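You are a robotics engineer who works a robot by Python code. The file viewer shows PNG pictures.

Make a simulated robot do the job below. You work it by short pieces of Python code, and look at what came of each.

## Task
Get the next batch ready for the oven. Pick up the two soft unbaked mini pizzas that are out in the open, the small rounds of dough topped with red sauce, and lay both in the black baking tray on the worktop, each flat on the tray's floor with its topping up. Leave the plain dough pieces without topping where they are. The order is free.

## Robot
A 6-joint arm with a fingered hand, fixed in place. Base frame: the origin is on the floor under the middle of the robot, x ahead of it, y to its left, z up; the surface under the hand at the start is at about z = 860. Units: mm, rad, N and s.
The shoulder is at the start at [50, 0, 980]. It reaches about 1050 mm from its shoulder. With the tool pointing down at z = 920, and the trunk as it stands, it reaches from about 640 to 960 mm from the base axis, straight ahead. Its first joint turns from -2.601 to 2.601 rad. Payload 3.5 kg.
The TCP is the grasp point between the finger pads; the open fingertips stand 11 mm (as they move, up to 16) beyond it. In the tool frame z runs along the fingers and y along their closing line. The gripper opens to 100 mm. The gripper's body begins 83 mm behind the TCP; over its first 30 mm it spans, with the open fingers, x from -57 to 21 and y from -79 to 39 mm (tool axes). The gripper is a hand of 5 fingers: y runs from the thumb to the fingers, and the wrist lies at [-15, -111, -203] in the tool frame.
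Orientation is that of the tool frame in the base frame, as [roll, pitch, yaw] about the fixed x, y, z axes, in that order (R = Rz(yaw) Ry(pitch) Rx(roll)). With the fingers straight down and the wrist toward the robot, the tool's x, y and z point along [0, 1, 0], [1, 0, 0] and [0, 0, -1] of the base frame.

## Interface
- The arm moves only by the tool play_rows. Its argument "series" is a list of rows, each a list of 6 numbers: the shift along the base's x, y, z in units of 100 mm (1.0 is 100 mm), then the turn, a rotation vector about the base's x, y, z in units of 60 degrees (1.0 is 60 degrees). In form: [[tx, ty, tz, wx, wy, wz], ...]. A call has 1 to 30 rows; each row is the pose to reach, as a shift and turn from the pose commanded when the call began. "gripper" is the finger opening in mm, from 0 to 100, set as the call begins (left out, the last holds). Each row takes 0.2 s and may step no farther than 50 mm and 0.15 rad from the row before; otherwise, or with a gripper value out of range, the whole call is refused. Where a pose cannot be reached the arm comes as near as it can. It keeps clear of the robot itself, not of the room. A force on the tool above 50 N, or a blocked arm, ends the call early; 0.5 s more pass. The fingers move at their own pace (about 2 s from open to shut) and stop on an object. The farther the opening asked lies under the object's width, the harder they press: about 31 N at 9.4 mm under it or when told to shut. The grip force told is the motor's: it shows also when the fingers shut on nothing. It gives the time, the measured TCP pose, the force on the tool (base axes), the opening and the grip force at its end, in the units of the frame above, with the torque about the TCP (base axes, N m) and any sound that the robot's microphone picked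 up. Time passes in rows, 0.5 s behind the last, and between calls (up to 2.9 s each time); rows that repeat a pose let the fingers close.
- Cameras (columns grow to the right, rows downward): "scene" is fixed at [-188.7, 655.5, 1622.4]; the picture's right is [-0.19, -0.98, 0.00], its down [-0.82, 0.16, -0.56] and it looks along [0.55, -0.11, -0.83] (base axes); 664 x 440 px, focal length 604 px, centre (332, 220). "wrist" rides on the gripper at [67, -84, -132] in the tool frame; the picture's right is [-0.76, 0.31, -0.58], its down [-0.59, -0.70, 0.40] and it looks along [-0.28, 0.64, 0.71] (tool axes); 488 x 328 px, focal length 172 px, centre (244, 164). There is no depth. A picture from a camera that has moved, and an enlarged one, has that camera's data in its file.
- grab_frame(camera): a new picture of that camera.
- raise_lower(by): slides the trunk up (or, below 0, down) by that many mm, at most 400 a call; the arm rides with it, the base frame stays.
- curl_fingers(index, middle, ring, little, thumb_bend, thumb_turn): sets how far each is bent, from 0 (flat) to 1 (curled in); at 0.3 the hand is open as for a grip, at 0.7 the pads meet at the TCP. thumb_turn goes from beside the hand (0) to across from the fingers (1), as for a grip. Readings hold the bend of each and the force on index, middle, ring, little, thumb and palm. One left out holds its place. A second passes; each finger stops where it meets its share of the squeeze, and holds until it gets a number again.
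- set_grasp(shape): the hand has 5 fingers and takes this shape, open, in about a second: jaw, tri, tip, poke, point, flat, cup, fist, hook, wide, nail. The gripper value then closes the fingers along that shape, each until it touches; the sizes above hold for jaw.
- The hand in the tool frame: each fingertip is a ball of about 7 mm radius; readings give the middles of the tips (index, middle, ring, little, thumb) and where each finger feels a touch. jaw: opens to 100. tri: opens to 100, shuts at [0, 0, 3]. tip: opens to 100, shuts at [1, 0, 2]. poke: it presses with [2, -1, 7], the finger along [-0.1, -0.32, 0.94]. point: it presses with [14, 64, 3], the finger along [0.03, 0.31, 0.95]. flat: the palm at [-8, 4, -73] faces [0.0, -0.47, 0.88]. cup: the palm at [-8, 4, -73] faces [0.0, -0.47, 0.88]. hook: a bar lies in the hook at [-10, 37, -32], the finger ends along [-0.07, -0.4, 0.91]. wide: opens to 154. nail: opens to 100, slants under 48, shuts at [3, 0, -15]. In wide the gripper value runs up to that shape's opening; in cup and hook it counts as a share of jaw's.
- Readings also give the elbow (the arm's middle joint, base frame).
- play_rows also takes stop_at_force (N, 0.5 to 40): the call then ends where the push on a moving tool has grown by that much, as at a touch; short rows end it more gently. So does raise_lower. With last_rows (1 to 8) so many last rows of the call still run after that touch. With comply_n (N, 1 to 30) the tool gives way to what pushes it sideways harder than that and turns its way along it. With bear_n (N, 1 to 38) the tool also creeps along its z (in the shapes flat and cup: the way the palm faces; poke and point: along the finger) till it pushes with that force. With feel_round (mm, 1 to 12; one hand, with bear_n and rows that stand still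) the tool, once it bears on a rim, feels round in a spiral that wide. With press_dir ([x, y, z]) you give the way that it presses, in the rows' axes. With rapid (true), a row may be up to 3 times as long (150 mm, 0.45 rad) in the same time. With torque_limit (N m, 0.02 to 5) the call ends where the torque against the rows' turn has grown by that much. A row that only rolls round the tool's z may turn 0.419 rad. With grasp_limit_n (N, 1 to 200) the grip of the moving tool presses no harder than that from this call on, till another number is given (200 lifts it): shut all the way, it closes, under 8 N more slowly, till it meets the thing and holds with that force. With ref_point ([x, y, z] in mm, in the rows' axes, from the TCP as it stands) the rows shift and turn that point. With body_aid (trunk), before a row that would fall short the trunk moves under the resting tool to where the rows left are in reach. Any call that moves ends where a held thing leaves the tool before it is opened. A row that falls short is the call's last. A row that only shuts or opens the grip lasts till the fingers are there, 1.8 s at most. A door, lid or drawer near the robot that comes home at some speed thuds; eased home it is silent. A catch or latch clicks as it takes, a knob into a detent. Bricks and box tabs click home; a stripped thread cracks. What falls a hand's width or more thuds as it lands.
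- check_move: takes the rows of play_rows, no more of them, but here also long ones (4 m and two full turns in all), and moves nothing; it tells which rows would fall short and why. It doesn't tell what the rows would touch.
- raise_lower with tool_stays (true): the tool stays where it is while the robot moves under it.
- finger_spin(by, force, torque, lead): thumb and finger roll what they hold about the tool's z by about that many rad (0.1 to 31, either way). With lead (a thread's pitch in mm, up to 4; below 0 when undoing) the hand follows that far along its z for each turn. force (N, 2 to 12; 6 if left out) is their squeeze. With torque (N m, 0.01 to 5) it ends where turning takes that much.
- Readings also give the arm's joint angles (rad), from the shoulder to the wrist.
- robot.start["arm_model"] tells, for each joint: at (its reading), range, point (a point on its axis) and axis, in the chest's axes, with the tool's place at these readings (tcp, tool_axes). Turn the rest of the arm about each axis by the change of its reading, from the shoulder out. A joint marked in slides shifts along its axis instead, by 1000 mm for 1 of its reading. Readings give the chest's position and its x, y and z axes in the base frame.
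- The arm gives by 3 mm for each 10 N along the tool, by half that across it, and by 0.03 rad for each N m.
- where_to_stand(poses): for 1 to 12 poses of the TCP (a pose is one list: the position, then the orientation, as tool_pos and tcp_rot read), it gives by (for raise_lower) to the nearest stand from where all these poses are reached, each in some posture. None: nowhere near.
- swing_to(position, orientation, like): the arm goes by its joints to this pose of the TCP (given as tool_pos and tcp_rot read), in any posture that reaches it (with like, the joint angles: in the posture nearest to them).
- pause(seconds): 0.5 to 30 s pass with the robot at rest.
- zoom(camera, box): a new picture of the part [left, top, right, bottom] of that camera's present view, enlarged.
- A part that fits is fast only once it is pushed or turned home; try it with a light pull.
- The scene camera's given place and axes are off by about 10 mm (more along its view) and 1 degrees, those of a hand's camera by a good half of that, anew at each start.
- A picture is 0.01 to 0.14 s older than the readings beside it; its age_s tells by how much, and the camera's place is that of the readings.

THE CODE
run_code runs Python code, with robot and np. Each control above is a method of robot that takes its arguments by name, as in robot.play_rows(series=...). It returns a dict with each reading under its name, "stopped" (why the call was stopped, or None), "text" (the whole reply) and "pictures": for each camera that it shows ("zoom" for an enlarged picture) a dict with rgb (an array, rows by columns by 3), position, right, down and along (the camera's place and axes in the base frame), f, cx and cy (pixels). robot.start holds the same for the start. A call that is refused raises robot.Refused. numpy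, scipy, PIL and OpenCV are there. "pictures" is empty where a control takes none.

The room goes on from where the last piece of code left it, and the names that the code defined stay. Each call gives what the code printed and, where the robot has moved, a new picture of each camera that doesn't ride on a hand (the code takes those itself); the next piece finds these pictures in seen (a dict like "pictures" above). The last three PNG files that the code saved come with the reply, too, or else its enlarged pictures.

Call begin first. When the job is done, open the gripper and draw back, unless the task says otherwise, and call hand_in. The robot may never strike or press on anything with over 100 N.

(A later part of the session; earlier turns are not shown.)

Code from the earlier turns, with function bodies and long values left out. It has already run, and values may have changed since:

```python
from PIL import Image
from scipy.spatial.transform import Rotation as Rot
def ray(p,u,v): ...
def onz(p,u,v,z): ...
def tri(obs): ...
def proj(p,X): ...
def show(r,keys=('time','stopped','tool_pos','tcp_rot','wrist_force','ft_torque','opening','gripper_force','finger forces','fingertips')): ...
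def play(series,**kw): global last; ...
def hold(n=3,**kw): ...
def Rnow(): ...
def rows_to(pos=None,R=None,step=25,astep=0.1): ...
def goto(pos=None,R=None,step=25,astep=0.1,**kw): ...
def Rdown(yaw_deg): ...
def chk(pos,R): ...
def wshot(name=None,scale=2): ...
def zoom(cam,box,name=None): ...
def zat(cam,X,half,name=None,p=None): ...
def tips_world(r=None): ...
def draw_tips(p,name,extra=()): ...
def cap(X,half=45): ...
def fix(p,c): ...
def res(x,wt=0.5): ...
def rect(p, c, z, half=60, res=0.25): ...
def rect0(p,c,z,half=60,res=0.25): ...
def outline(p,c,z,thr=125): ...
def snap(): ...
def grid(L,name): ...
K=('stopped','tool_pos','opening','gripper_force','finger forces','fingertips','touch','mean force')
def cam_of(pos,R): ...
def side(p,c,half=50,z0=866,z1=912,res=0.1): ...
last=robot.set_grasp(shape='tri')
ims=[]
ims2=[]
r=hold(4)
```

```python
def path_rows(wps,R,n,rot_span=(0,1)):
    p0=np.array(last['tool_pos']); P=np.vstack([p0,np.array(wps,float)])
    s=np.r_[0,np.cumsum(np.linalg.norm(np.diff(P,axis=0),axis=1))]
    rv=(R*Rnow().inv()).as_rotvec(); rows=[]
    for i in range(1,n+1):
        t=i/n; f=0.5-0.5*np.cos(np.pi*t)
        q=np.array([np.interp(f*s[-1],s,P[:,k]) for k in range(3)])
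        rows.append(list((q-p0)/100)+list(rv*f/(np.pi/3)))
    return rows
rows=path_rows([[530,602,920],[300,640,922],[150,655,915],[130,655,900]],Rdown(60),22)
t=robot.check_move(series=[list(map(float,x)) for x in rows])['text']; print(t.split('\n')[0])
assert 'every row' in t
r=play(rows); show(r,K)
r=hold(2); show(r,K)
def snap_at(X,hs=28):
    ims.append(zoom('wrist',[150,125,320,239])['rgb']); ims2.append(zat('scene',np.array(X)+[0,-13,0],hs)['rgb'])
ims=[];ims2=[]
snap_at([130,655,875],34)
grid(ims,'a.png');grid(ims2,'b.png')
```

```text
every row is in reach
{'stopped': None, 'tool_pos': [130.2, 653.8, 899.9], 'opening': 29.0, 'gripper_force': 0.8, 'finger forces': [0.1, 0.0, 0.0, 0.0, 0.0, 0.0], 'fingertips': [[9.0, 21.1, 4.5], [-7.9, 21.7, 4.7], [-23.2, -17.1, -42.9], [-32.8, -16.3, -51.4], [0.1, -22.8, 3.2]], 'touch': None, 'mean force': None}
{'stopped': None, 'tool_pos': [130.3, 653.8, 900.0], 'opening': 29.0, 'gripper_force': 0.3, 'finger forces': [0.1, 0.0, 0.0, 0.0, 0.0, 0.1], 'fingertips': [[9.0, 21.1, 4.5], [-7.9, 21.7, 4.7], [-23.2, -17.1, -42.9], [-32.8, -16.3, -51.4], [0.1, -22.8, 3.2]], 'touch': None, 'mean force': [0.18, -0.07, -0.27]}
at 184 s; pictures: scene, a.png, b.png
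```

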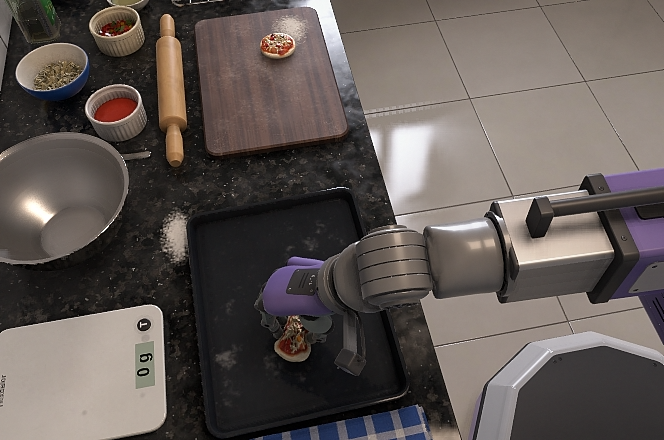

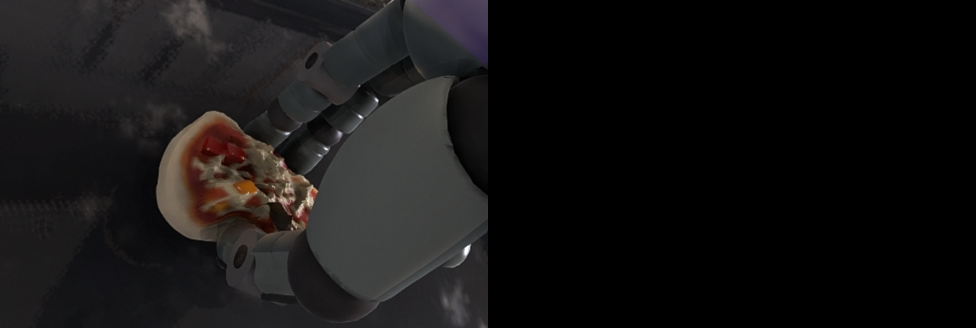

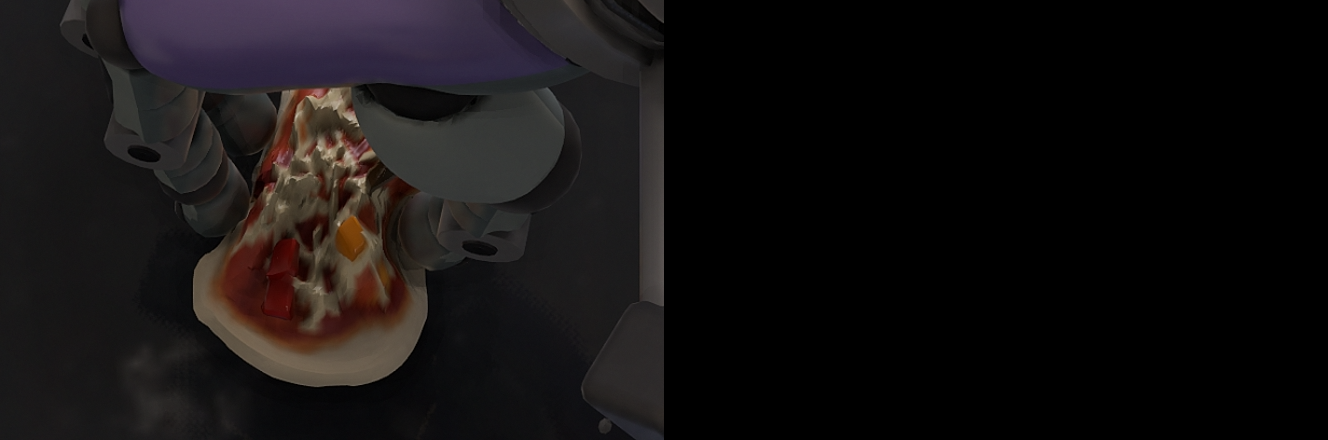

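```python
r=goto([130,654,876.3],Rdown(60),step=5); r=hold(2); show(r,K)
r=hold(4,gripper=60); show(r,K)
goto([130,654,930],Rdown(60),step=10); hold(2,gripper=100)
q1=np.array([130,654,870.])
R=Rdown(60)*Rot.from_euler('x',15,degrees=True)*Rot.from_euler('y',10,degrees=True)
print(chk([160,645,960],R).split('\n')[0])
goto([160,645,960],R); hold(2); show(last,K)
A=zat('wrist',q1,45)
goto([260,620,980],Rdown(60)); hold(2)
B=zat('scene',q1+[0,-13,0],34,'b.png')
o1=outline(A,q1,870,70)
Image.fromarray(o1[1]).resize((720,720)).save('r.png')
```

```text
{'stopped': None, 'tool_pos': [129.2, 654.6, 877.1], 'opening': 29.1, 'gripper_force': 0.6, 'finger forces': [0.0, 0.1, 0.0, 0.0, 0.0, 0.0], 'fingertips': [[9.0, 21.1, 4.5], [-7.9, 21.7, 4.7], [-23.2, -17.1, -42.9], [-32.8, -16.3, -51.4], [0.1, -22.8, 3.2]], 'touch': None, 'mean force': [-0.17, 0.26, 1.32]}
{'stopped': None, 'tool_pos': [129.2, 654.6, 876.9], 'opening': 61.1, 'gripper_force': 0.0, 'finger forces': [0.1, 0.0, 0.0, 0.0, 0.1, 0.0], 'fingertips': [[9.3, 36.8, 4.2], [-8.3, 37.4, 3.8], [-23.6, -17.0, -41.2], [-32.9, -15.6, -48.6], [0.1, -37.7, 3.0]], 'touch': None, 'mean force': [-0.21, -0.08, 0.26]}
every row is in reach
{'stopped': None, 'tool_pos': [159.7, 645.5, 959.0], 'opening': 100.0, 'gripper_force': 0.1, 'finger forces': [0.1, 0.0, 0.0, 0.1, 0.0, 0.0], 'fingertips': [[9.6, 56.7, 0.1], [-9.0, 56.7, 4.7], [-23.6, -17.0, -41.2], [-32.9, -15.6, -48.6], [-0.4, -57.9, 2.9]], 'touch': None, 'mean force': [0.06, -0.06, 0.06]}
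centre [127.2 651.3] area 2782 axes [47.4 78. ] long heading 148 {0: 69.8, 15: 67.6, 30: 62.0, 45: 53.4, 60: 47.5, 75: 56.5, 90: 64.0, 105: 70.4, 120: 72.5, 135: 71.2, 150: 70.9, 165: 70.3}
at 194 s; pictures: scene, b.png, r.png
```

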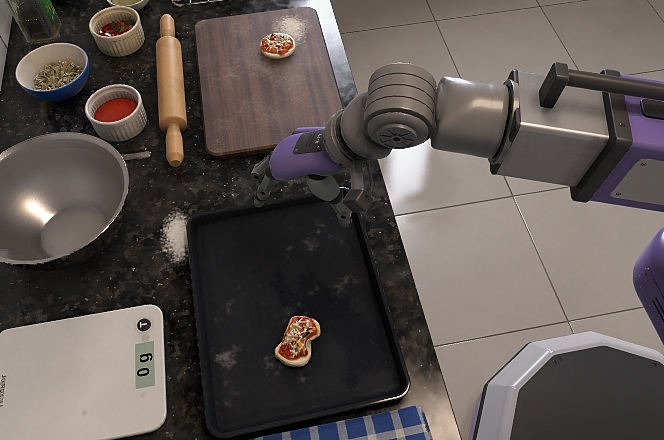

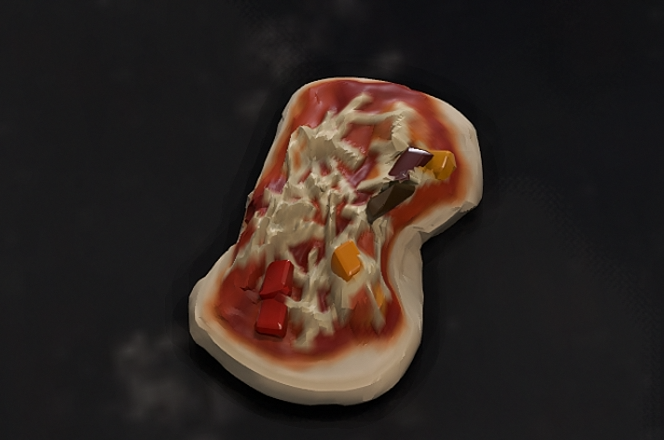

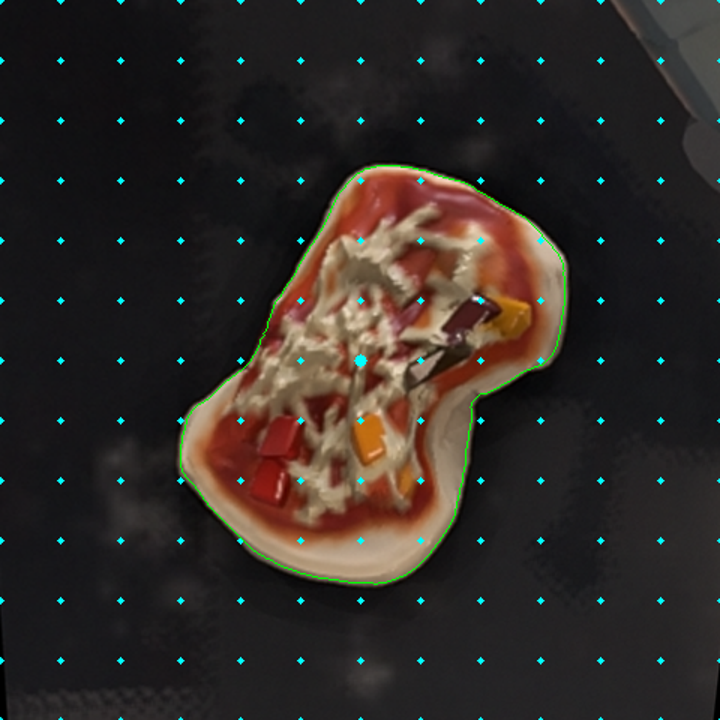

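```python
p2=np.array([690,600,880.])
goto([560,600,980],Rdown(45),step=35)
print(chk([690,595,960],Rdown(85)).split('\n')[0])
goto([690,595,960],Rdown(85)); hold(2); show(last,K)
A=zat('wrist',p2,42)
print(chk([690,600,960],Rdown(20)).split('\n')[0])
goto([690,600,960],Rdown(20)); hold(2); show(last,K)
A2=zat('wrist',p2,42)
o1=outline(A,p2,882,105);o2=outline(A2,p2,882,105)
Image.fromarray(np.hstack([o1[1],o2[1]])).save('r.png')
```

```text
every row is in reach
{'stopped': None, 'tool_pos': [691.4, 593.4, 960.4], 'opening': 100.0, 'gripper_force': 0.0, 'finger forces': [0.0, 0.0, 0.1, 0.0, 0.0, 0.0], 'fingertips': [[9.6, 56.7, 0.1], [-9.0, 56.7, 4.7], [-23.6, -17.0, -41.2], [-32.9, -15.6, -48.6], [-0.4, -57.9, 2.9]], 'touch': None, 'mean force': [-0.6, 0.0, -0.04]}
every row is in reach
{'stopped': None, 'tool_pos': [690.0, 600.6, 958.1], 'opening': 100.0, 'gripper_force': 0.0, 'finger forces': [0.1, 0.1, 0.1, 0.0, 0.1, 0.0], 'fingertips': [[9.6, 56.7, 0.1], [-9.0, 56.7, 4.7], [-23.6, -17.0, -41.2], [-32.9, -15.6, -48.6], [-0.4, -57.9, 2.9]], 'touch': None, 'mean force': [0.01, -0.12, 0.19]}
centre [690.7 598.9] area 3394 axes [64.7 66.8] long heading 49 {0: 64.8, 15: 65.7, 30: 67.0, 45: 67.4, 60: 67.1, 75: 66.3, 90: 65.0, 105: 65.1, 120: 65.2, 135: 65.1, 150: 65.2, 165: 64.9}
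centre [690.8 598.5] area 3251 axes [63.1 65.7] long heading 47 {0: 63.8, 15: 65.2, 30: 66.1, 45: 66.3, 60: 66.2, 75: 64.8, 90: 63.8, 105: 63.7, 120: 64.4, 135: 64.5, 150: 64.0, 165: 62.8}
at 203 s; pictures: scene, r.png
```

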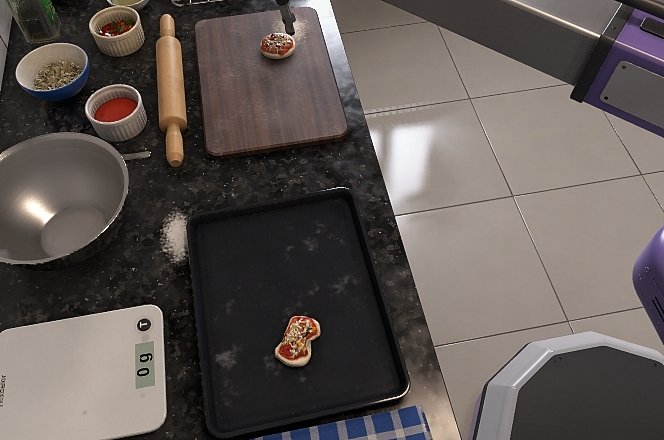

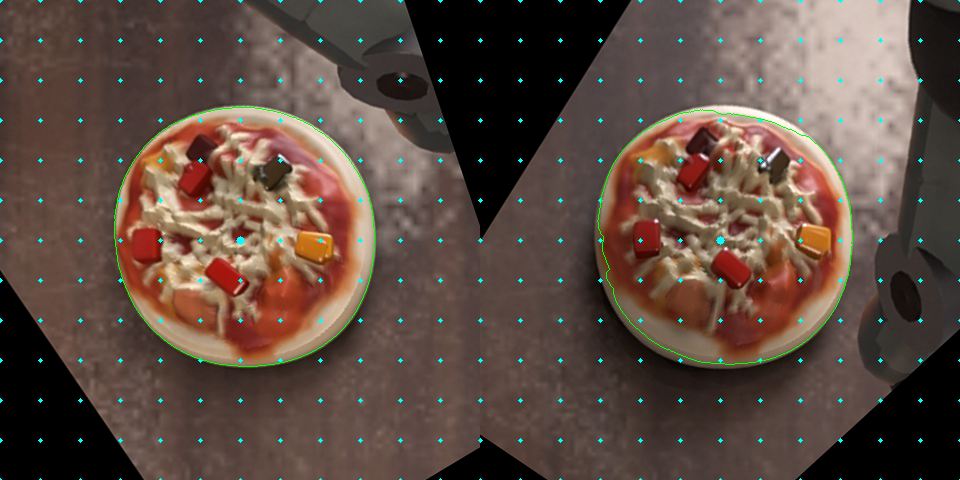

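```python
c2=[690.8,598.8]; H2=88
for zz in (915,885): print(chk(c2+[zz],Rdown(H2)).split('\n')[0])
goto(c2+[940],Rdown(H2)); hold(3,gripper=82)
goto(c2+[908],Rdown(H2),step=12); hold(2); show(last,K)
r=goto(c2+[884],Rdown(H2),step=2,stop_at_force=1.5); show(r,K)
r=play([[0,0,0.006,0,0,0]]*3); show(r,K)
ims=[];ims2=[]
def snap2(): snap_at([691,599,890],26)
snap2()
for g in (68,62,58):
    r=hold(4,gripper=g); show(r,K); snap2()
grid(ims,'a.png');grid(ims2,'b.png')
```

```text
every row is in reach
every row is in reach
{'stopped': None, 'tool_pos': [690.2, 598.4, 908.2], 'opening': 82.0, 'gripper_force': 0.1, 'finger forces': [0.0, 0.0, 0.0, 0.1, 0.0, 0.1], 'fingertips': [[8.6, 46.9, 1.9], [-9.1, 48.1, 3.5], [-24.8, -16.6, -41.1], [-34.0, -16.8, -48.8], [-0.6, -48.9, 3.0]], 'touch': None, 'mean force': [-0.04, -0.12, -0.22]}
{'stopped': "stopped in row 13: the force on the tool changed by as much as was asked; the commanded pose now lies on the row's line, as far along as the tool got", 'tool_pos': [690.3, 597.0, 887.5], 'opening': 82.0, 'gripper_force': 0.1, 'finger forces': [0.0, 0.1, 0.0, 0.0, 1.3, 0.1], 'fingertips': [[8.6, 46.9, 1.9], [-9.1, 48.1, 3.5], [-24.8, -16.6, -41.1], [-34.0, -16.8, -48.8], [-0.6, -48.9, 3.0]], 'touch': [None, None, None, None, [4.0, -53.2, 12.1]], 'mean force': None}
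{'stopped': None, 'tool_pos': [691.1, 598.3, 889.3], 'opening': 82.0, 'gripper_force': 0.0, 'finger forces': [0.1, 0.0, 0.1, 0.0, 0.0, 0.0], 'fingertips': [[8.6, 46.9, 1.9], [-9.1, 48.1, 3.5], [-24.8, -16.6, -41.1], [-34.0, -16.8, -48.8], [-0.6, -48.9, 3.0]], 'touch': None, 'mean force': [-0.17, 0.14, 0.07]}
{'stopped': None, 'tool_pos': [691.1, 598.3, 889.3], 'opening': 68.4, 'gripper_force': 0.1, 'finger forces': [0.0, 0.1, 0.0, 0.0, 0.0, 0.0], 'fingertips': [[8.7, 41.3, 4.2], [-8.8, 41.2, 3.8], [-24.8, -16.6, -41.1], [-34.0, -16.8, -48.8], [0.4, -42.3, 3.1]], 'touch': None, 'mean force': [-0.38, 0.12, -0.19]}
{'stopped': None, 'tool_pos': [691.1, 598.3, 889.3], 'opening': 61.4, 'gripper_force': 0.1, 'finger forces': [0.1, 0.0, 0.0, 0.0, 0.0, 0.0], 'fingertips': [[6.9, 38.0, 4.8], [-8.9, 38.5, 3.6], [-23.5, -17.2, -41.2], [-34.0, -16.8, -48.8], [-0.4, -39.0, 3.6]], 'touch': None, 'mean force': [-0.09, 0.11, -0.25]}
{'stopped': None, 'tool_pos': [691.1, 598.3, 889.3], 'opening': 54.9, 'gripper_force': 0.5, 'finger forces': [0.0, 0.0, 0.1, 0.0, 0.1, 0.1], 'fingertips': [[7.6, 35.1, 3.6], [-8.9, 34.7, 3.5], [-23.4, -17.5, -47.5], [-33.5, -17.3, -54.2], [0.2, -33.4, 1.5]], 'touch': None, 'mean force': [-0.08, -0.05, 0.16]}
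at 217 s; pictures: scene, a.png, b.png
```

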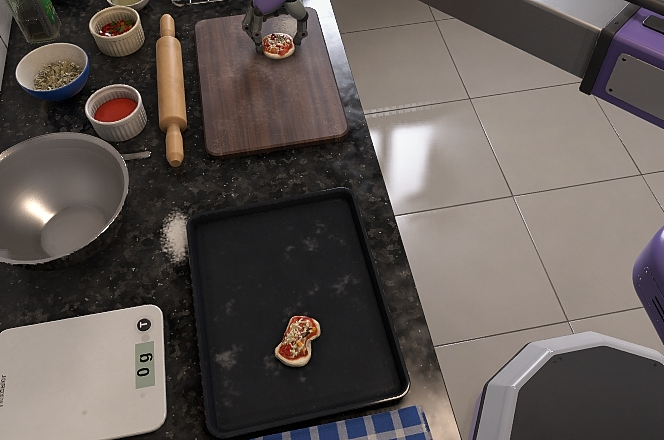

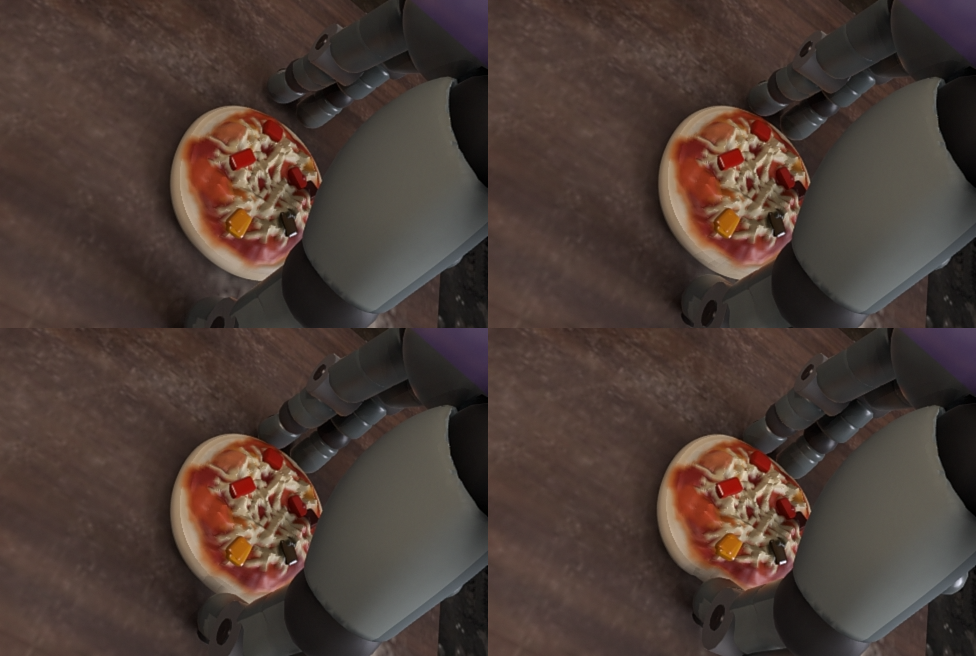

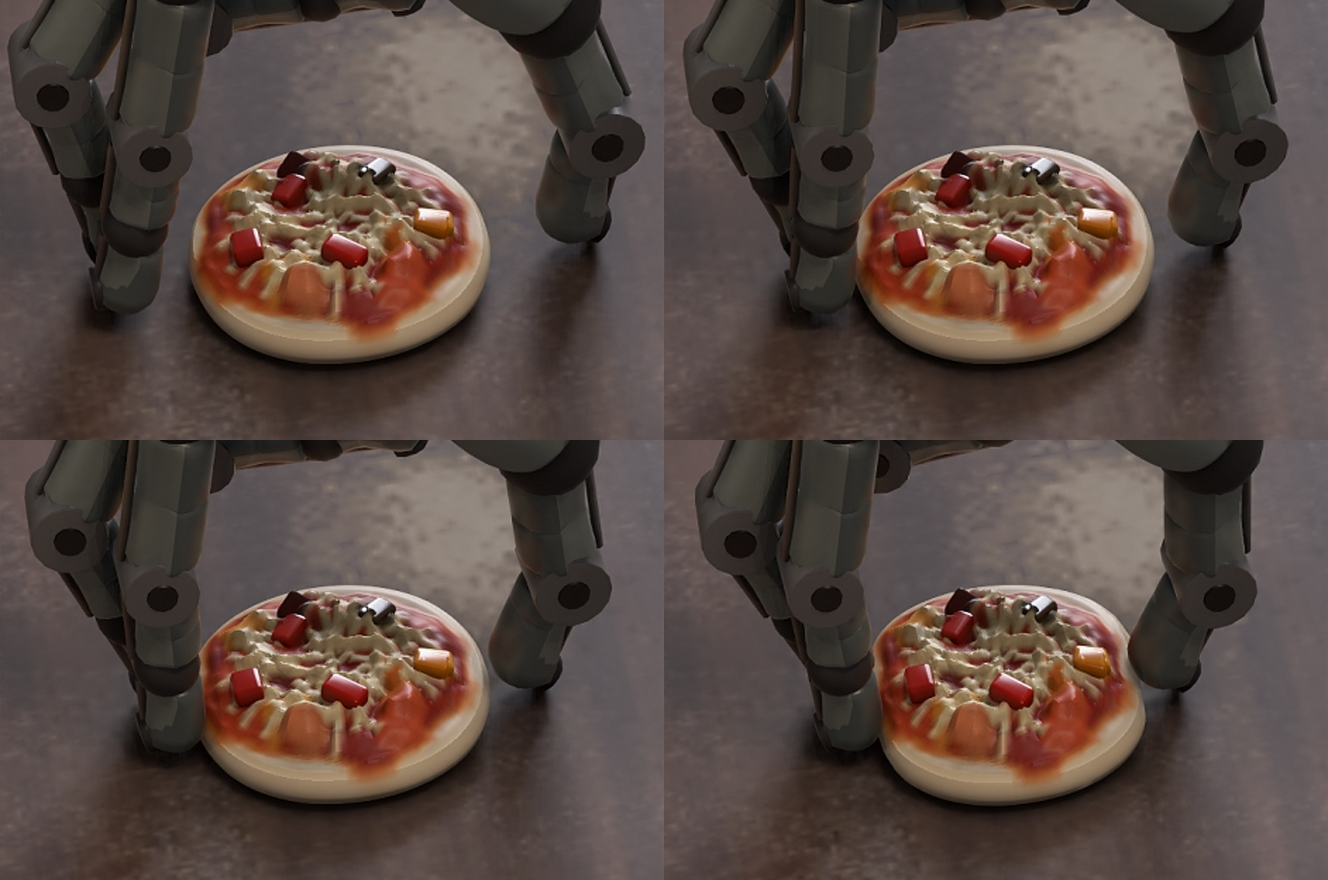

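```python
r=hold(3,gripper=68); show(r,K)
r=play([[0,0,-0.02,0,0,0]]*3); show(r,K)
ims=[];ims2=[]
r=hold(3,gripper=60); show(r,K)
r=hold(3,gripper=54); show(r,K); snap2()
grid(ims,'a.png');grid(ims2,'b.png')
```

```text
{'stopped': None, 'tool_pos': [691.1, 598.3, 889.3], 'opening': 70.0, 'gripper_force': 0.0, 'finger forces': [0.0, 0.0, 0.0, 0.1, 0.0, 0.0], 'fingertips': [[8.2, 41.4, 4.4], [-9.0, 40.4, 3.3], [-23.8, -16.2, -40.1], [-32.6, -16.6, -49.1], [-0.5, -40.3, 2.5]], 'touch': None, 'mean force': [-0.03, 0.15, -0.24]}
{'stopped': None, 'tool_pos': [691.9, 598.1, 887.7], 'opening': 69.7, 'gripper_force': 0.1, 'finger forces': [0.0, 0.0, 0.0, 0.0, 2.4, 0.1], 'fingertips': [[8.2, 41.4, 4.4], [-9.0, 40.4, 3.3], [-23.8, -16.2, -40.1], [-32.6, -16.6, -49.1], [-0.1, -42.3, 3.3]], 'touch': [None, None, None, None, [4.3, -43.6, 11.6]], 'mean force': [-0.08, 0.1, 1.61]}
{'stopped': None, 'tool_pos': [691.8, 597.8, 888.2], 'opening': 60.4, 'gripper_force': 0.1, 'finger forces': [0.0, 0.0, 0.1, 0.0, 2.8, 0.0], 'fingertips': [[7.6, 36.7, 4.5], [-8.9, 35.1, 4.1], [-22.9, -17.8, -47.3], [-31.8, -17.4, -55.0], [0.0, -35.4, 3.3]], 'touch': [None, None, None, None, [3.7, -39.4, 12.4]], 'mean force': [-0.09, -0.47, 2.8]}
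{'stopped': None, 'tool_pos': [691.8, 597.9, 888.2], 'opening': 59.8, 'gripper_force': 3.3, 'finger forces': [0.1, 0.5, 0.0, 0.0, 2.3, 0.0], 'fingertips': [[7.7, 40.7, 4.4], [-8.5, 32.6, 3.9], [-24.0, -17.6, -44.1], [-32.4, -16.4, -53.0], [-1.2, -34.9, 3.0]], 'touch': [None, [-13.0, 35.8, 11.7], None, None, [4.4, -38.2, 12.8]], 'mean force': [-0.02, -0.13, 2.67]}
at 222 s; pictures: scene, a.png, b.png
```

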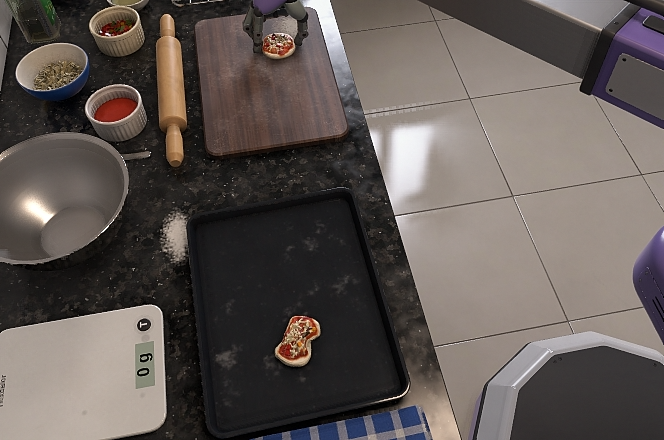

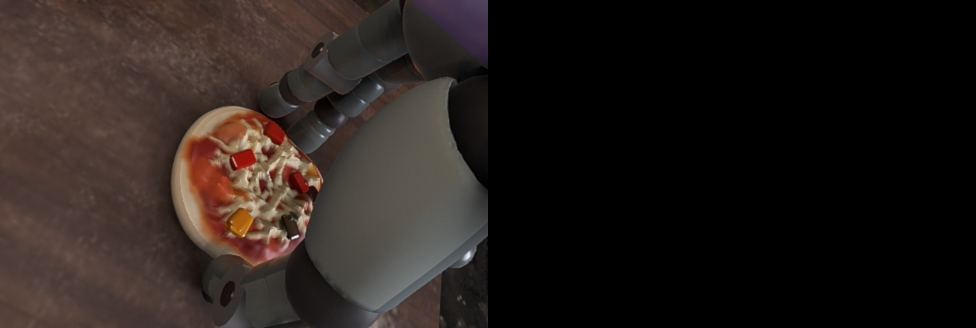

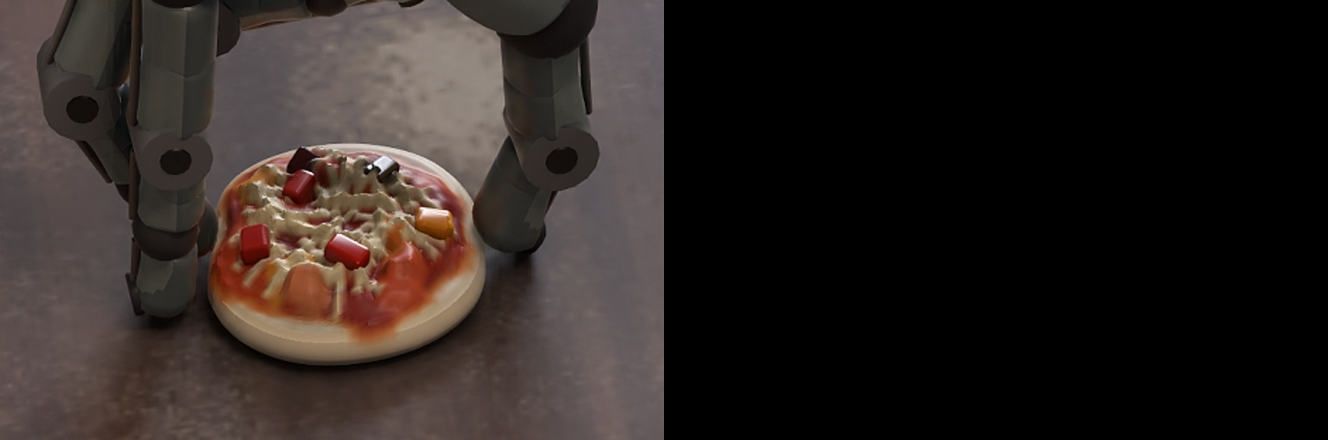

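```python
r=hold(3,gripper=70); show(r,K)
for i in range(5):
    if max(r['finger forces'])<0.25: break
    r=play([[0,0,0.004,0,0,0]]*3); r=hold(2); show(r,K)
r=hold(3,gripper=65); show(r,K)
```

```text
{'stopped': None, 'tool_pos': [691.9, 597.7, 887.8], 'opening': 66.6, 'gripper_force': 1.4, 'finger forces': [0.0, 0.3, 0.0, 0.0, 2.0, 0.0], 'fingertips': [[7.7, 40.7, 4.4], [-8.4, 40.0, 3.3], [-23.3, -17.8, -46.1], [-32.9, -16.8, -53.6], [0.0, -40.7, 4.0]], 'touch': [None, [-13.1, 44.0, 12.2], None, None, [3.2, -43.9, 12.3]], 'mean force': [0.22, 0.19, 2.37]}
{'stopped': None, 'tool_pos': [691.7, 598.2, 887.8], 'opening': 68.1, 'gripper_force': 0.1, 'finger forces': [0.0, 0.3, 0.0, 0.0, 1.8, 0.0], 'fingertips': [[7.3, 41.2, 3.6], [-8.9, 40.3, 3.8], [-24.0, -17.2, -43.3], [-33.7, -17.2, -50.6], [-0.4, -42.1, 3.2]], 'touch': [None, None, None, None, [4.0, -45.4, 11.2]], 'mean force': [-0.27, -0.09, 1.9]}
{'stopped': None, 'tool_pos': [691.8, 598.1, 887.8], 'opening': 68.2, 'gripper_force': 0.5, 'finger forces': [0.0, 0.2, 0.0, 0.1, 2.0, 0.0], 'fingertips': [[7.3, 41.2, 3.6], [-8.9, 40.3, 3.8], [-24.0, -17.2, -43.3], [-33.7, -17.2, -50.6], [-0.4, -42.1, 3.2]], 'touch': [None, None, None, None, [3.9, -43.9, 11.6]], 'mean force': [-0.18, 0.34, 2.05]}
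{'stopped': None, 'tool_pos': [691.8, 598.1, 887.8], 'opening': 68.2, 'gripper_force': 0.9, 'finger forces': [0.1, 0.2, 0.1, 0.1, 2.0, 0.0], 'fingertips': [[7.3, 41.2, 3.6], [-8.9, 40.3, 3.8], [-24.0, -17.2, -43.3], [-33.7, -17.2, -50.6], [-0.4, -42.1, 3.2]], 'touch': [None, None, None, None, [3.8, -44.8, 11.9]], 'mean force': [-0.34, 0.99, 2.18]}
{'stopped': None, 'tool_pos': [690.7, 599.3, 887.0], 'opening': 71.4, 'gripper_force': 0.2, 'finger forces': [0.0, 0.0, 0.0, 0.0, 1.3, 0.0], 'fingertips': [[7.7, 42.1, 4.1], [-9.0, 41.6, 3.4], [-24.0, -15.7, -40.1], [-32.9, -15.3, -48.8], [-0.1, -42.8, 2.9]], 'touch': [None, None, None, None, [3.4, -45.5, 11.4]], 'mean force': [-0.45, 0.5, 1.67]}
{'stopped': None, 'tool_pos': [691.4, 597.5, 888.9], 'opening': 71.1, 'gripper_force': 0.1, 'finger forces': [0.0, 0.1, 0.0, 0.0, 0.0, 0.1], 'fingertips': [[7.7, 42.1, 4.1], [-9.0, 41.6, 3.4], [-24.0, -15.7, -40.1], [-32.9, -15.3, -48.8], [-0.1, -42.8, 2.9]], 'touch': None, 'mean force': [0.22, 0.24, -0.03]}
{'stopped': None, 'tool_pos': [691.4, 597.5, 888.9], 'opening': 65.6, 'gripper_force': 0.1, 'finger forces': [0.1, 0.0, 0.1, 0.0, 0.0, 0.0], 'fingertips': [[8.3, 39.9, 4.3], [-9.3, 39.9, 4.4], [-23.3, -17.0, -40.8], [-33.3, -14.7, -47.5], [0.2, -40.0, 2.8]], 'touch': None, 'mean force': [0.05, 0.22, -0.04]}
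at 231 s; pictures: scene
```

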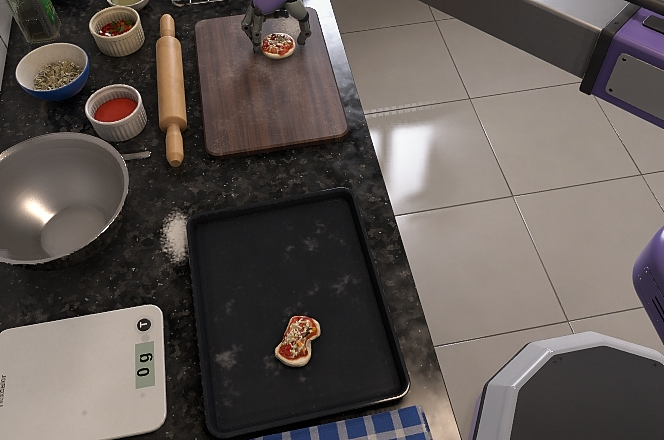

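```python
ims=[];ims2=[]
r=hold(3,gripper=58); show(r,K)
r=hold(3,gripper=53); show(r,K); snap2()
r=play([[0,0,z/100,0,0,0] for z in (3,8,13,18,18)]); show(r,K); snap2()
r=hold(3); show(r,K); snap2()
r=play([[0,0,-z/100,0,0,0] for z in (5,10,14,17,17)]); show(r,K); snap2()
grid(ims,'a.png');grid(ims2,'b.png')
```

```text
{'stopped': None, 'tool_pos': [691.4, 597.5, 888.9], 'opening': 58.1, 'gripper_force': 0.0, 'finger forces': [0.0, 0.0, 0.0, 0.0, 0.0, 0.1], 'fingertips': [[8.2, 36.7, 3.5], [-9.4, 36.6, 4.0], [-24.4, -16.2, -40.9], [-34.2, -16.0, -48.3], [-0.3, -36.6, 3.0]], 'touch': None, 'mean force': [-0.35, 0.11, -0.06]}
{'stopped': None, 'tool_pos': [691.4, 597.6, 888.9], 'opening': 50.9, 'gripper_force': 0.5, 'finger forces': [0.1, 0.0, 0.1, 0.0, 0.0, 0.0], 'fingertips': [[9.3, 32.4, 4.4], [-9.8, 32.4, 2.6], [-22.9, -17.7, -46.7], [-31.6, -17.0, -54.9], [0.0, -31.5, 2.0]], 'touch': None, 'mean force': [0.12, 0.21, -0.03]}
{'stopped': 'stopped in row 4: the held thing left the tool; the commanded pose is now the measured one', 'tool_pos': [690.8, 597.7, 895.3], 'opening': 54.2, 'gripper_force': 0.1, 'finger forces': [0.0, 0.0, 0.0, 0.0, 0.1, 0.0], 'fingertips': [[9.2, 32.7, 3.7], [-9.4, 32.8, 3.0], [-23.9, -17.3, -41.3], [-33.4, -16.4, -49.3], [0.5, -34.9, 2.6]], 'touch': None, 'mean force': None}
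{'stopped': None, 'tool_pos': [690.8, 597.7, 895.3], 'opening': 54.2, 'gripper_force': 0.1, 'finger forces': [0.0, 0.0, 0.0, 0.1, 0.0, 0.0], 'fingertips': [[9.2, 32.7, 3.7], [-9.4, 32.8, 3.0], [-23.9, -17.3, -41.3], [-33.4, -16.4, -49.3], [0.5, -34.9, 2.6]], 'touch': None, 'mean force': [0.3, -0.17, 0.18]}
{'stopped': None, 'tool_pos': [691.5, 597.0, 887.2], 'opening': 52.9, 'gripper_force': 2.6, 'finger forces': [0.0, 4.2, 0.0, 0.1, 13.1, 0.0], 'fingertips': [[9.2, 31.5, 4.2], [-9.5, 34.4, 3.4], [-24.0, -18.1, -43.7], [-32.8, -16.7, -52.6], [0.6, -33.0, 2.6]], 'touch': [None, [-11.4, 35.3, 11.1], None, None, [4.4, -34.5, 11.0]], 'mean force': None}
at 237 s; pictures: scene, a.png, b.png
```

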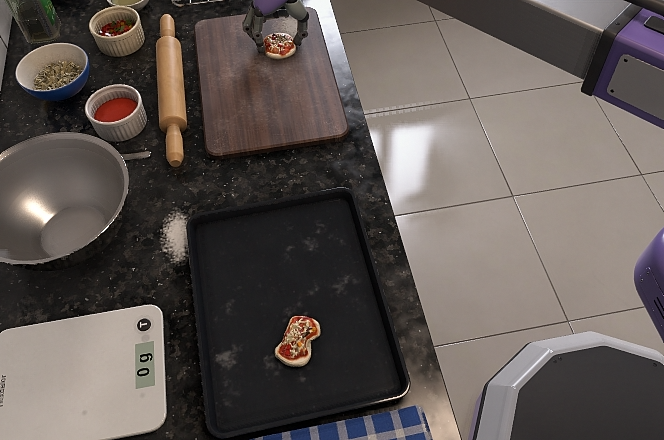

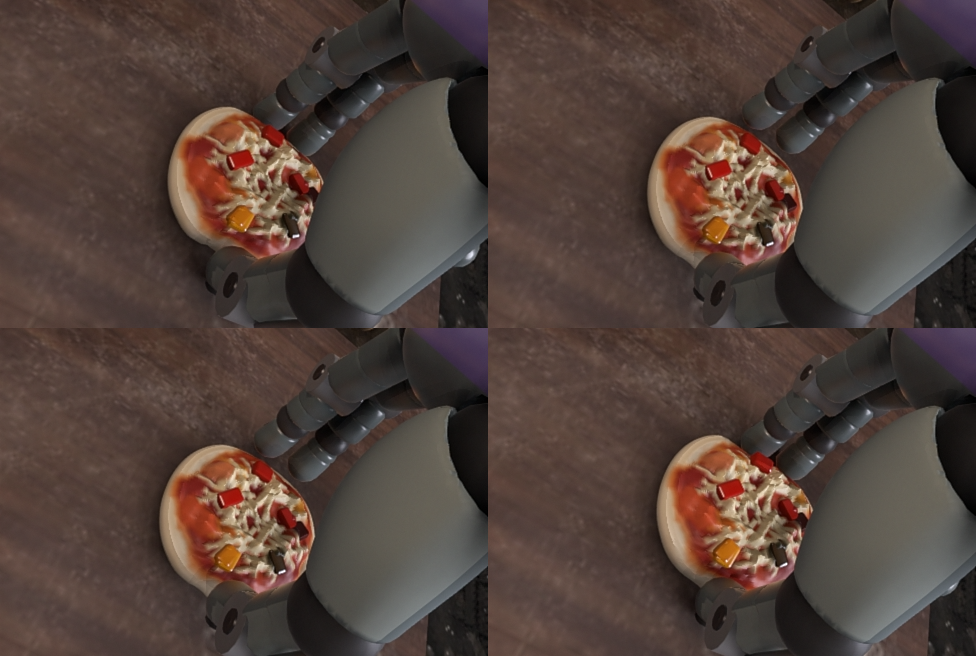

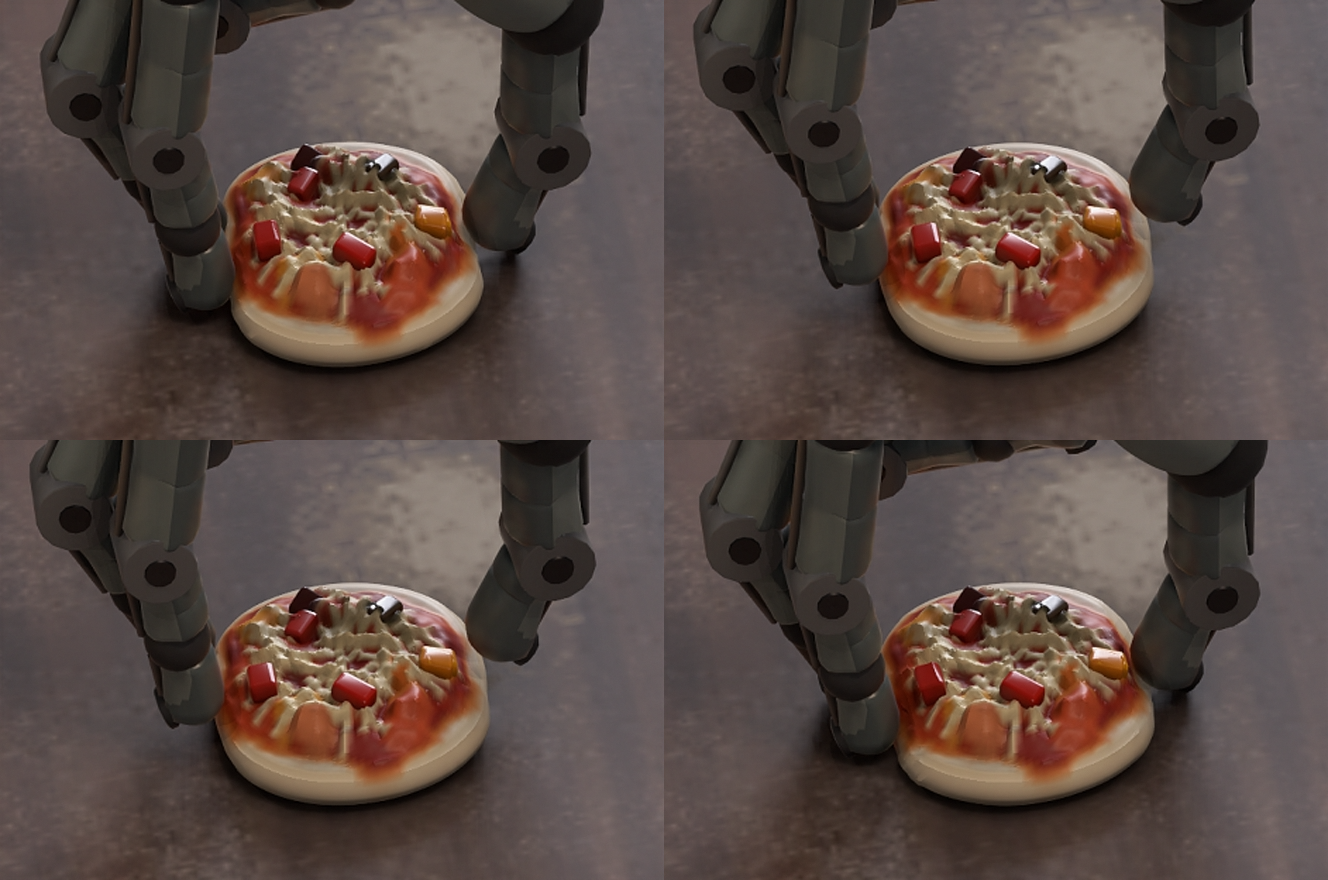

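```python
r=play([[0,0,z/100,0,0,0] for z in (4,8,11,14,14)],gripper=72); show(r,K)
r=hold(3,gripper=76); show(r,K)
goto(c2+[950],Rdown(H2),step=12); hold(2,gripper=100)
A=zat('wrist',p2,42)
o1=outline(A,p2,882,105)
Image.fromarray(o1[1]).resize((720,720)).save('r.png')
```

```text
{'stopped': None, 'tool_pos': [690.6, 598.9, 893.6], 'opening': 73.4, 'gripper_force': 0.0, 'finger forces': [0.0, 0.0, 0.0, 0.1, 0.0, 0.1], 'fingertips': [[9.2, 42.7, 2.8], [-9.2, 43.2, 3.9], [-24.1, -16.1, -40.9], [-33.4, -16.2, -49.2], [0.1, -44.0, 3.3]], 'touch': None, 'mean force': None}
{'stopped': None, 'tool_pos': [690.5, 598.9, 893.4], 'opening': 76.0, 'gripper_force': 0.1, 'finger forces': [0.0, 0.0, 0.1, 0.0, 0.0, 0.1], 'fingertips': [[8.9, 44.8, 2.1], [-8.7, 44.9, 4.2], [-24.1, -16.1, -40.9], [-33.4, -16.2, -49.2], [-0.2, -45.6, 2.9]], 'touch': None, 'mean force': [0.15, -0.06, -0.09]}
centre [690.4 596.8] area 3267 axes [61.2 68.1] long heading 10 {0: 66.0, 15: 67.0, 30: 68.1, 45: 67.7, 60: 66.0, 75: 62.8, 90: 59.8, 105: 61.6, 120: 63.9, 135: 65.1, 150: 65.8, 165: 65.9}
at 242 s; pictures: scene, r.png
```

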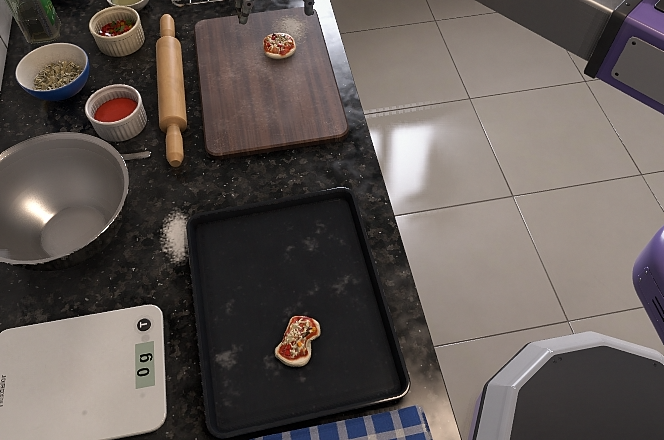

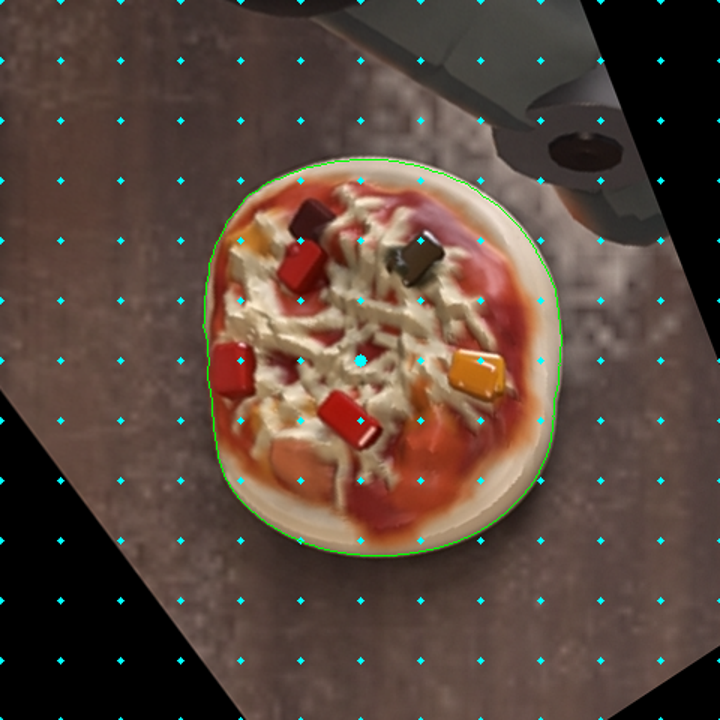

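```python
c2=[690.4,596.5]; H2=91
hold(3,gripper=72)
goto(c2+[906],Rdown(H2),step=12); hold(2); show(last,K)
r=goto(c2+[884],Rdown(H2),step=1.5,stop_at_force=1.0); show(r,K)
for i in range(6):
    r=hold(2); show(r,K)
    if max(r['finger forces'])<0.5: break
    r=play([[0,0,0.005,0,0,0]]*3)
ims=[];ims2=[]
for g in (60,54,50,46.5):
    r=hold(3,gripper=g); show(r,K); snap2()
    if r['gripper_force']>1.1: break
grid(ims,'a.png');grid(ims2,'b.png')
```

```text
{'stopped': None, 'tool_pos': [691.1, 595.5, 906.1], 'opening': 70.2, 'gripper_force': 0.0, 'finger forces': [0.0, 0.0, 0.0, 0.1, 0.1, 0.1], 'fingertips': [[8.6, 43.7, 2.3], [-8.8, 44.0, 4.1], [-23.8, -16.8, -40.5], [-33.1, -14.9, -49.1], [-0.1, -43.7, 3.0]], 'touch': None, 'mean force': [-0.09, -0.45, 0.0]}
{'stopped': "stopped in row 14: the force on the tool changed by as much as was asked; the commanded pose now lies on the row's line, as far along as the tool got", 'tool_pos': [690.7, 596.1, 887.9], 'opening': 70.1, 'gripper_force': 0.0, 'finger forces': [0.0, 0.0, 0.0, 0.0, 1.0, 0.0], 'fingertips': [[8.6, 43.7, 2.3], [-8.8, 44.0, 4.1], [-23.8, -16.8, -40.5], [-33.1, -14.9, -49.1], [-0.1, -43.7, 3.0]], 'touch': [None, None, None, None, [4.0, -46.7, 12.5]], 'mean force': None}
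{'stopped': None, 'tool_pos': [690.6, 596.2, 887.9], 'opening': 70.1, 'gripper_force': 0.1, 'finger forces': [0.0, 0.0, 0.1, 0.1, 0.7, 0.1], 'fingertips': [[8.6, 43.7, 2.3], [-8.8, 44.0, 4.1], [-23.8, -16.8, -40.5], [-33.1, -14.9, -49.1], [-0.1, -43.7, 3.0]], 'touch': [None, None, None, None, [4.1, -47.4, 12.9]], 'mean force': [0.39, -0.11, 0.63]}
{'stopped': None, 'tool_pos': [691.3, 595.2, 888.6], 'opening': 70.1, 'gripper_force': 0.0, 'finger forces': [0.0, 0.0, 0.0, 0.0, 0.0, 0.0], 'fingertips': [[8.6, 43.7, 2.3], [-8.8, 44.0, 4.1], [-23.8, -16.8, -40.5], [-33.1, -14.9, -49.1], [-0.1, -43.7, 3.0]], 'touch': None, 'mean force': [0.26, -0.33, 0.12]}
{'stopped': None, 'tool_pos': [691.3, 595.2, 888.6], 'opening': 60.2, 'gripper_force': 0.1, 'finger forces': [0.0, 0.0, 0.0, 0.1, 0.0, 0.1], 'fingertips': [[9.2, 37.0, 4.3], [-9.3, 37.1, 3.9], [-22.9, -17.0, -41.0], [-33.8, -15.2, -48.3], [0.5, -38.7, 3.3]], 'touch': None, 'mean force': [-0.1, -0.07, -0.19]}
{'stopped': None, 'tool_pos': [690.8, 595.5, 888.4], 'opening': 54.9, 'gripper_force': 0.2, 'finger forces': [0.0, 0.0, 0.0, 0.1, 0.8, 0.0], 'fingertips': [[8.5, 34.5, 4.4], [-9.5, 34.4, 4.4], [-23.7, -16.5, -41.1], [-33.8, -15.2, -48.3], [-0.2, -34.4, 2.7]], 'touch': [None, None, None, None, [3.9, -36.8, 12.2]], 'mean force': [0.11, 0.44, 0.28]}
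{'stopped': None, 'tool_pos': [690.9, 595.4, 888.3], 'opening': 50.2, 'gripper_force': 2.4, 'finger forces': [0.0, 0.1, 0.0, 0.0, 0.5, 0.0], 'fingertips': [[9.2, 32.8, 4.1], [-9.6, 31.3, 2.6], [-22.6, -18.5, -48.5], [-31.5, -17.0, -55.1], [0.9, -30.0, 3.0]], 'touch': [None, None, None, None, [3.9, -33.5, 11.8]], 'mean force': [-0.21, 0.25, 0.91]}
at 255 s; pictures: scene, a.png, b.png
```

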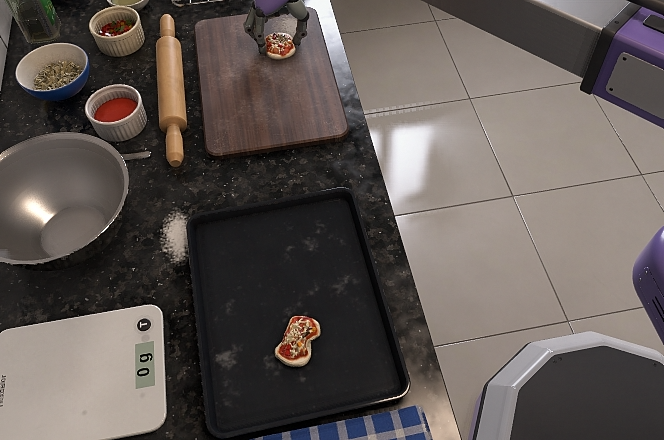

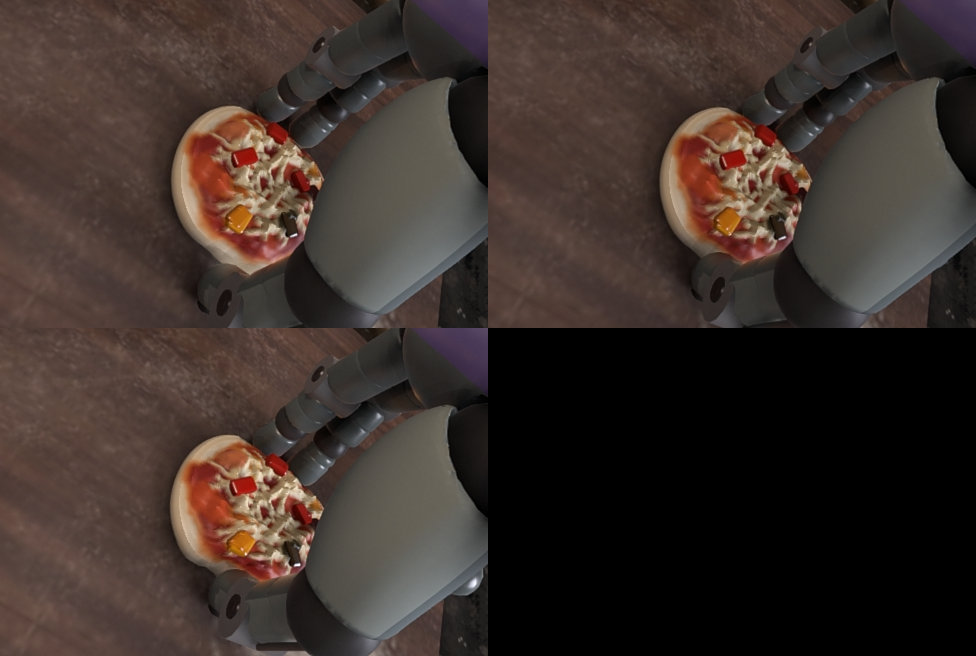

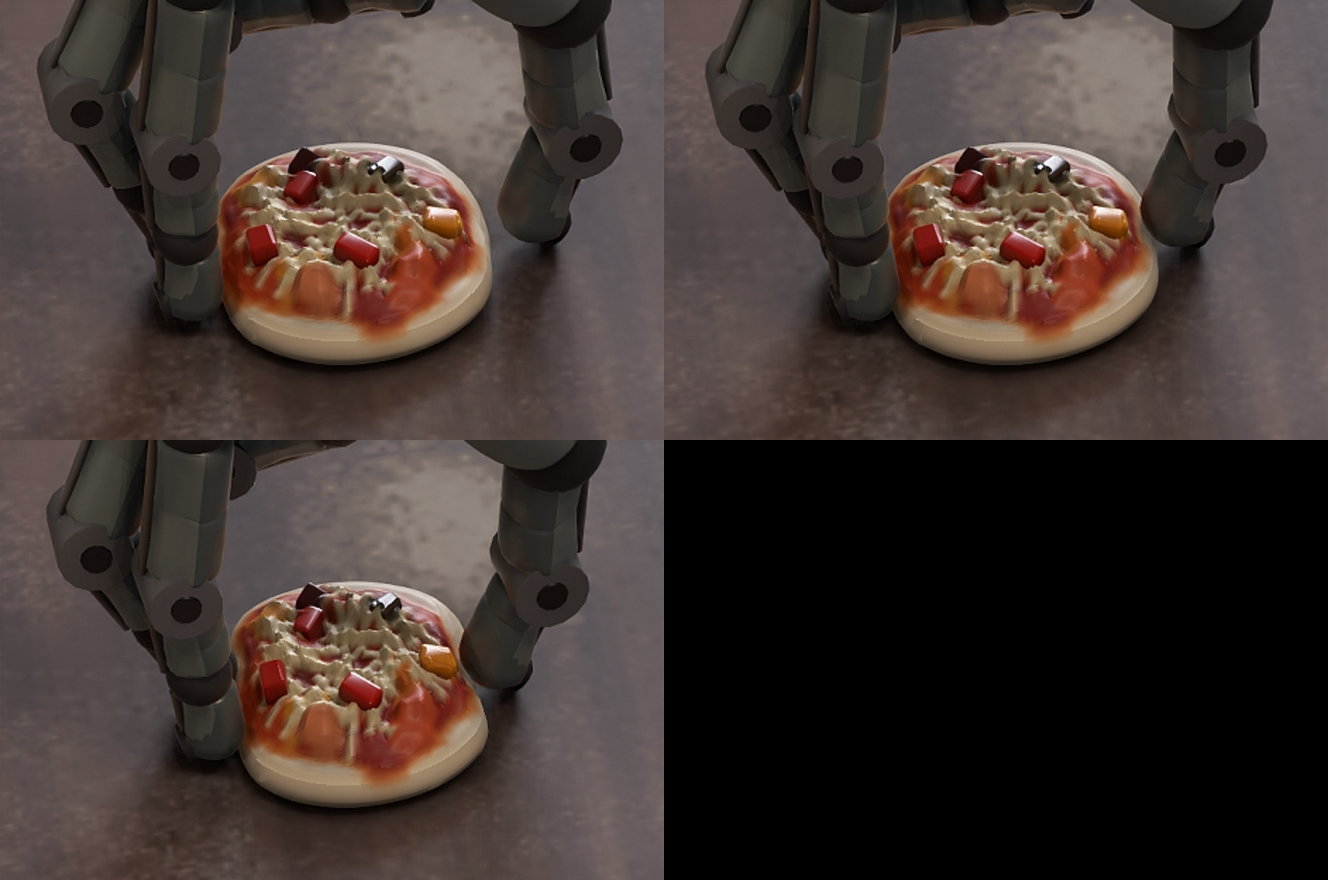

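```python
ims=[];ims2=[]
r=hold(3,gripper=45); show(r,K); snap2()
r=play([[0,0,z/100,0,0,0] for z in (2,5,9,14,18,18)]); show(r,K); snap2()
grid(ims,'a.png');grid(ims2,'b.png')
```

```text
{'stopped': None, 'tool_pos': [690.9, 595.5, 888.2], 'opening': 43.7, 'gripper_force': 2.0, 'finger forces': [0.0, 0.0, 0.0, 0.0, 0.5, 0.1], 'fingertips': [[8.9, 29.5, 4.0], [-9.2, 28.8, 3.3], [-22.6, -18.5, -48.5], [-31.5, -17.0, -55.1], [-0.4, -28.1, 2.7]], 'touch': [None, None, None, None, [4.0, -30.5, 12.2]], 'mean force': [0.27, -0.07, 0.61]}
{'stopped': 'stopped in row 6: the held thing left the tool; the commanded pose is now the measured one', 'tool_pos': [690.8, 596.0, 901.7], 'opening': 44.6, 'gripper_force': 0.0, 'finger forces': [0.0, 0.1, 0.0, 0.1, 0.0, 0.0], 'fingertips': [[9.1, 28.2, 4.9], [-9.2, 28.8, 3.3], [-23.3, -16.0, -40.5], [-33.0, -16.2, -49.0], [-0.2, -30.5, 2.8]], 'touch': None, 'mean force': None}
at 257 s; pictures: scene, a.png, b.png
```

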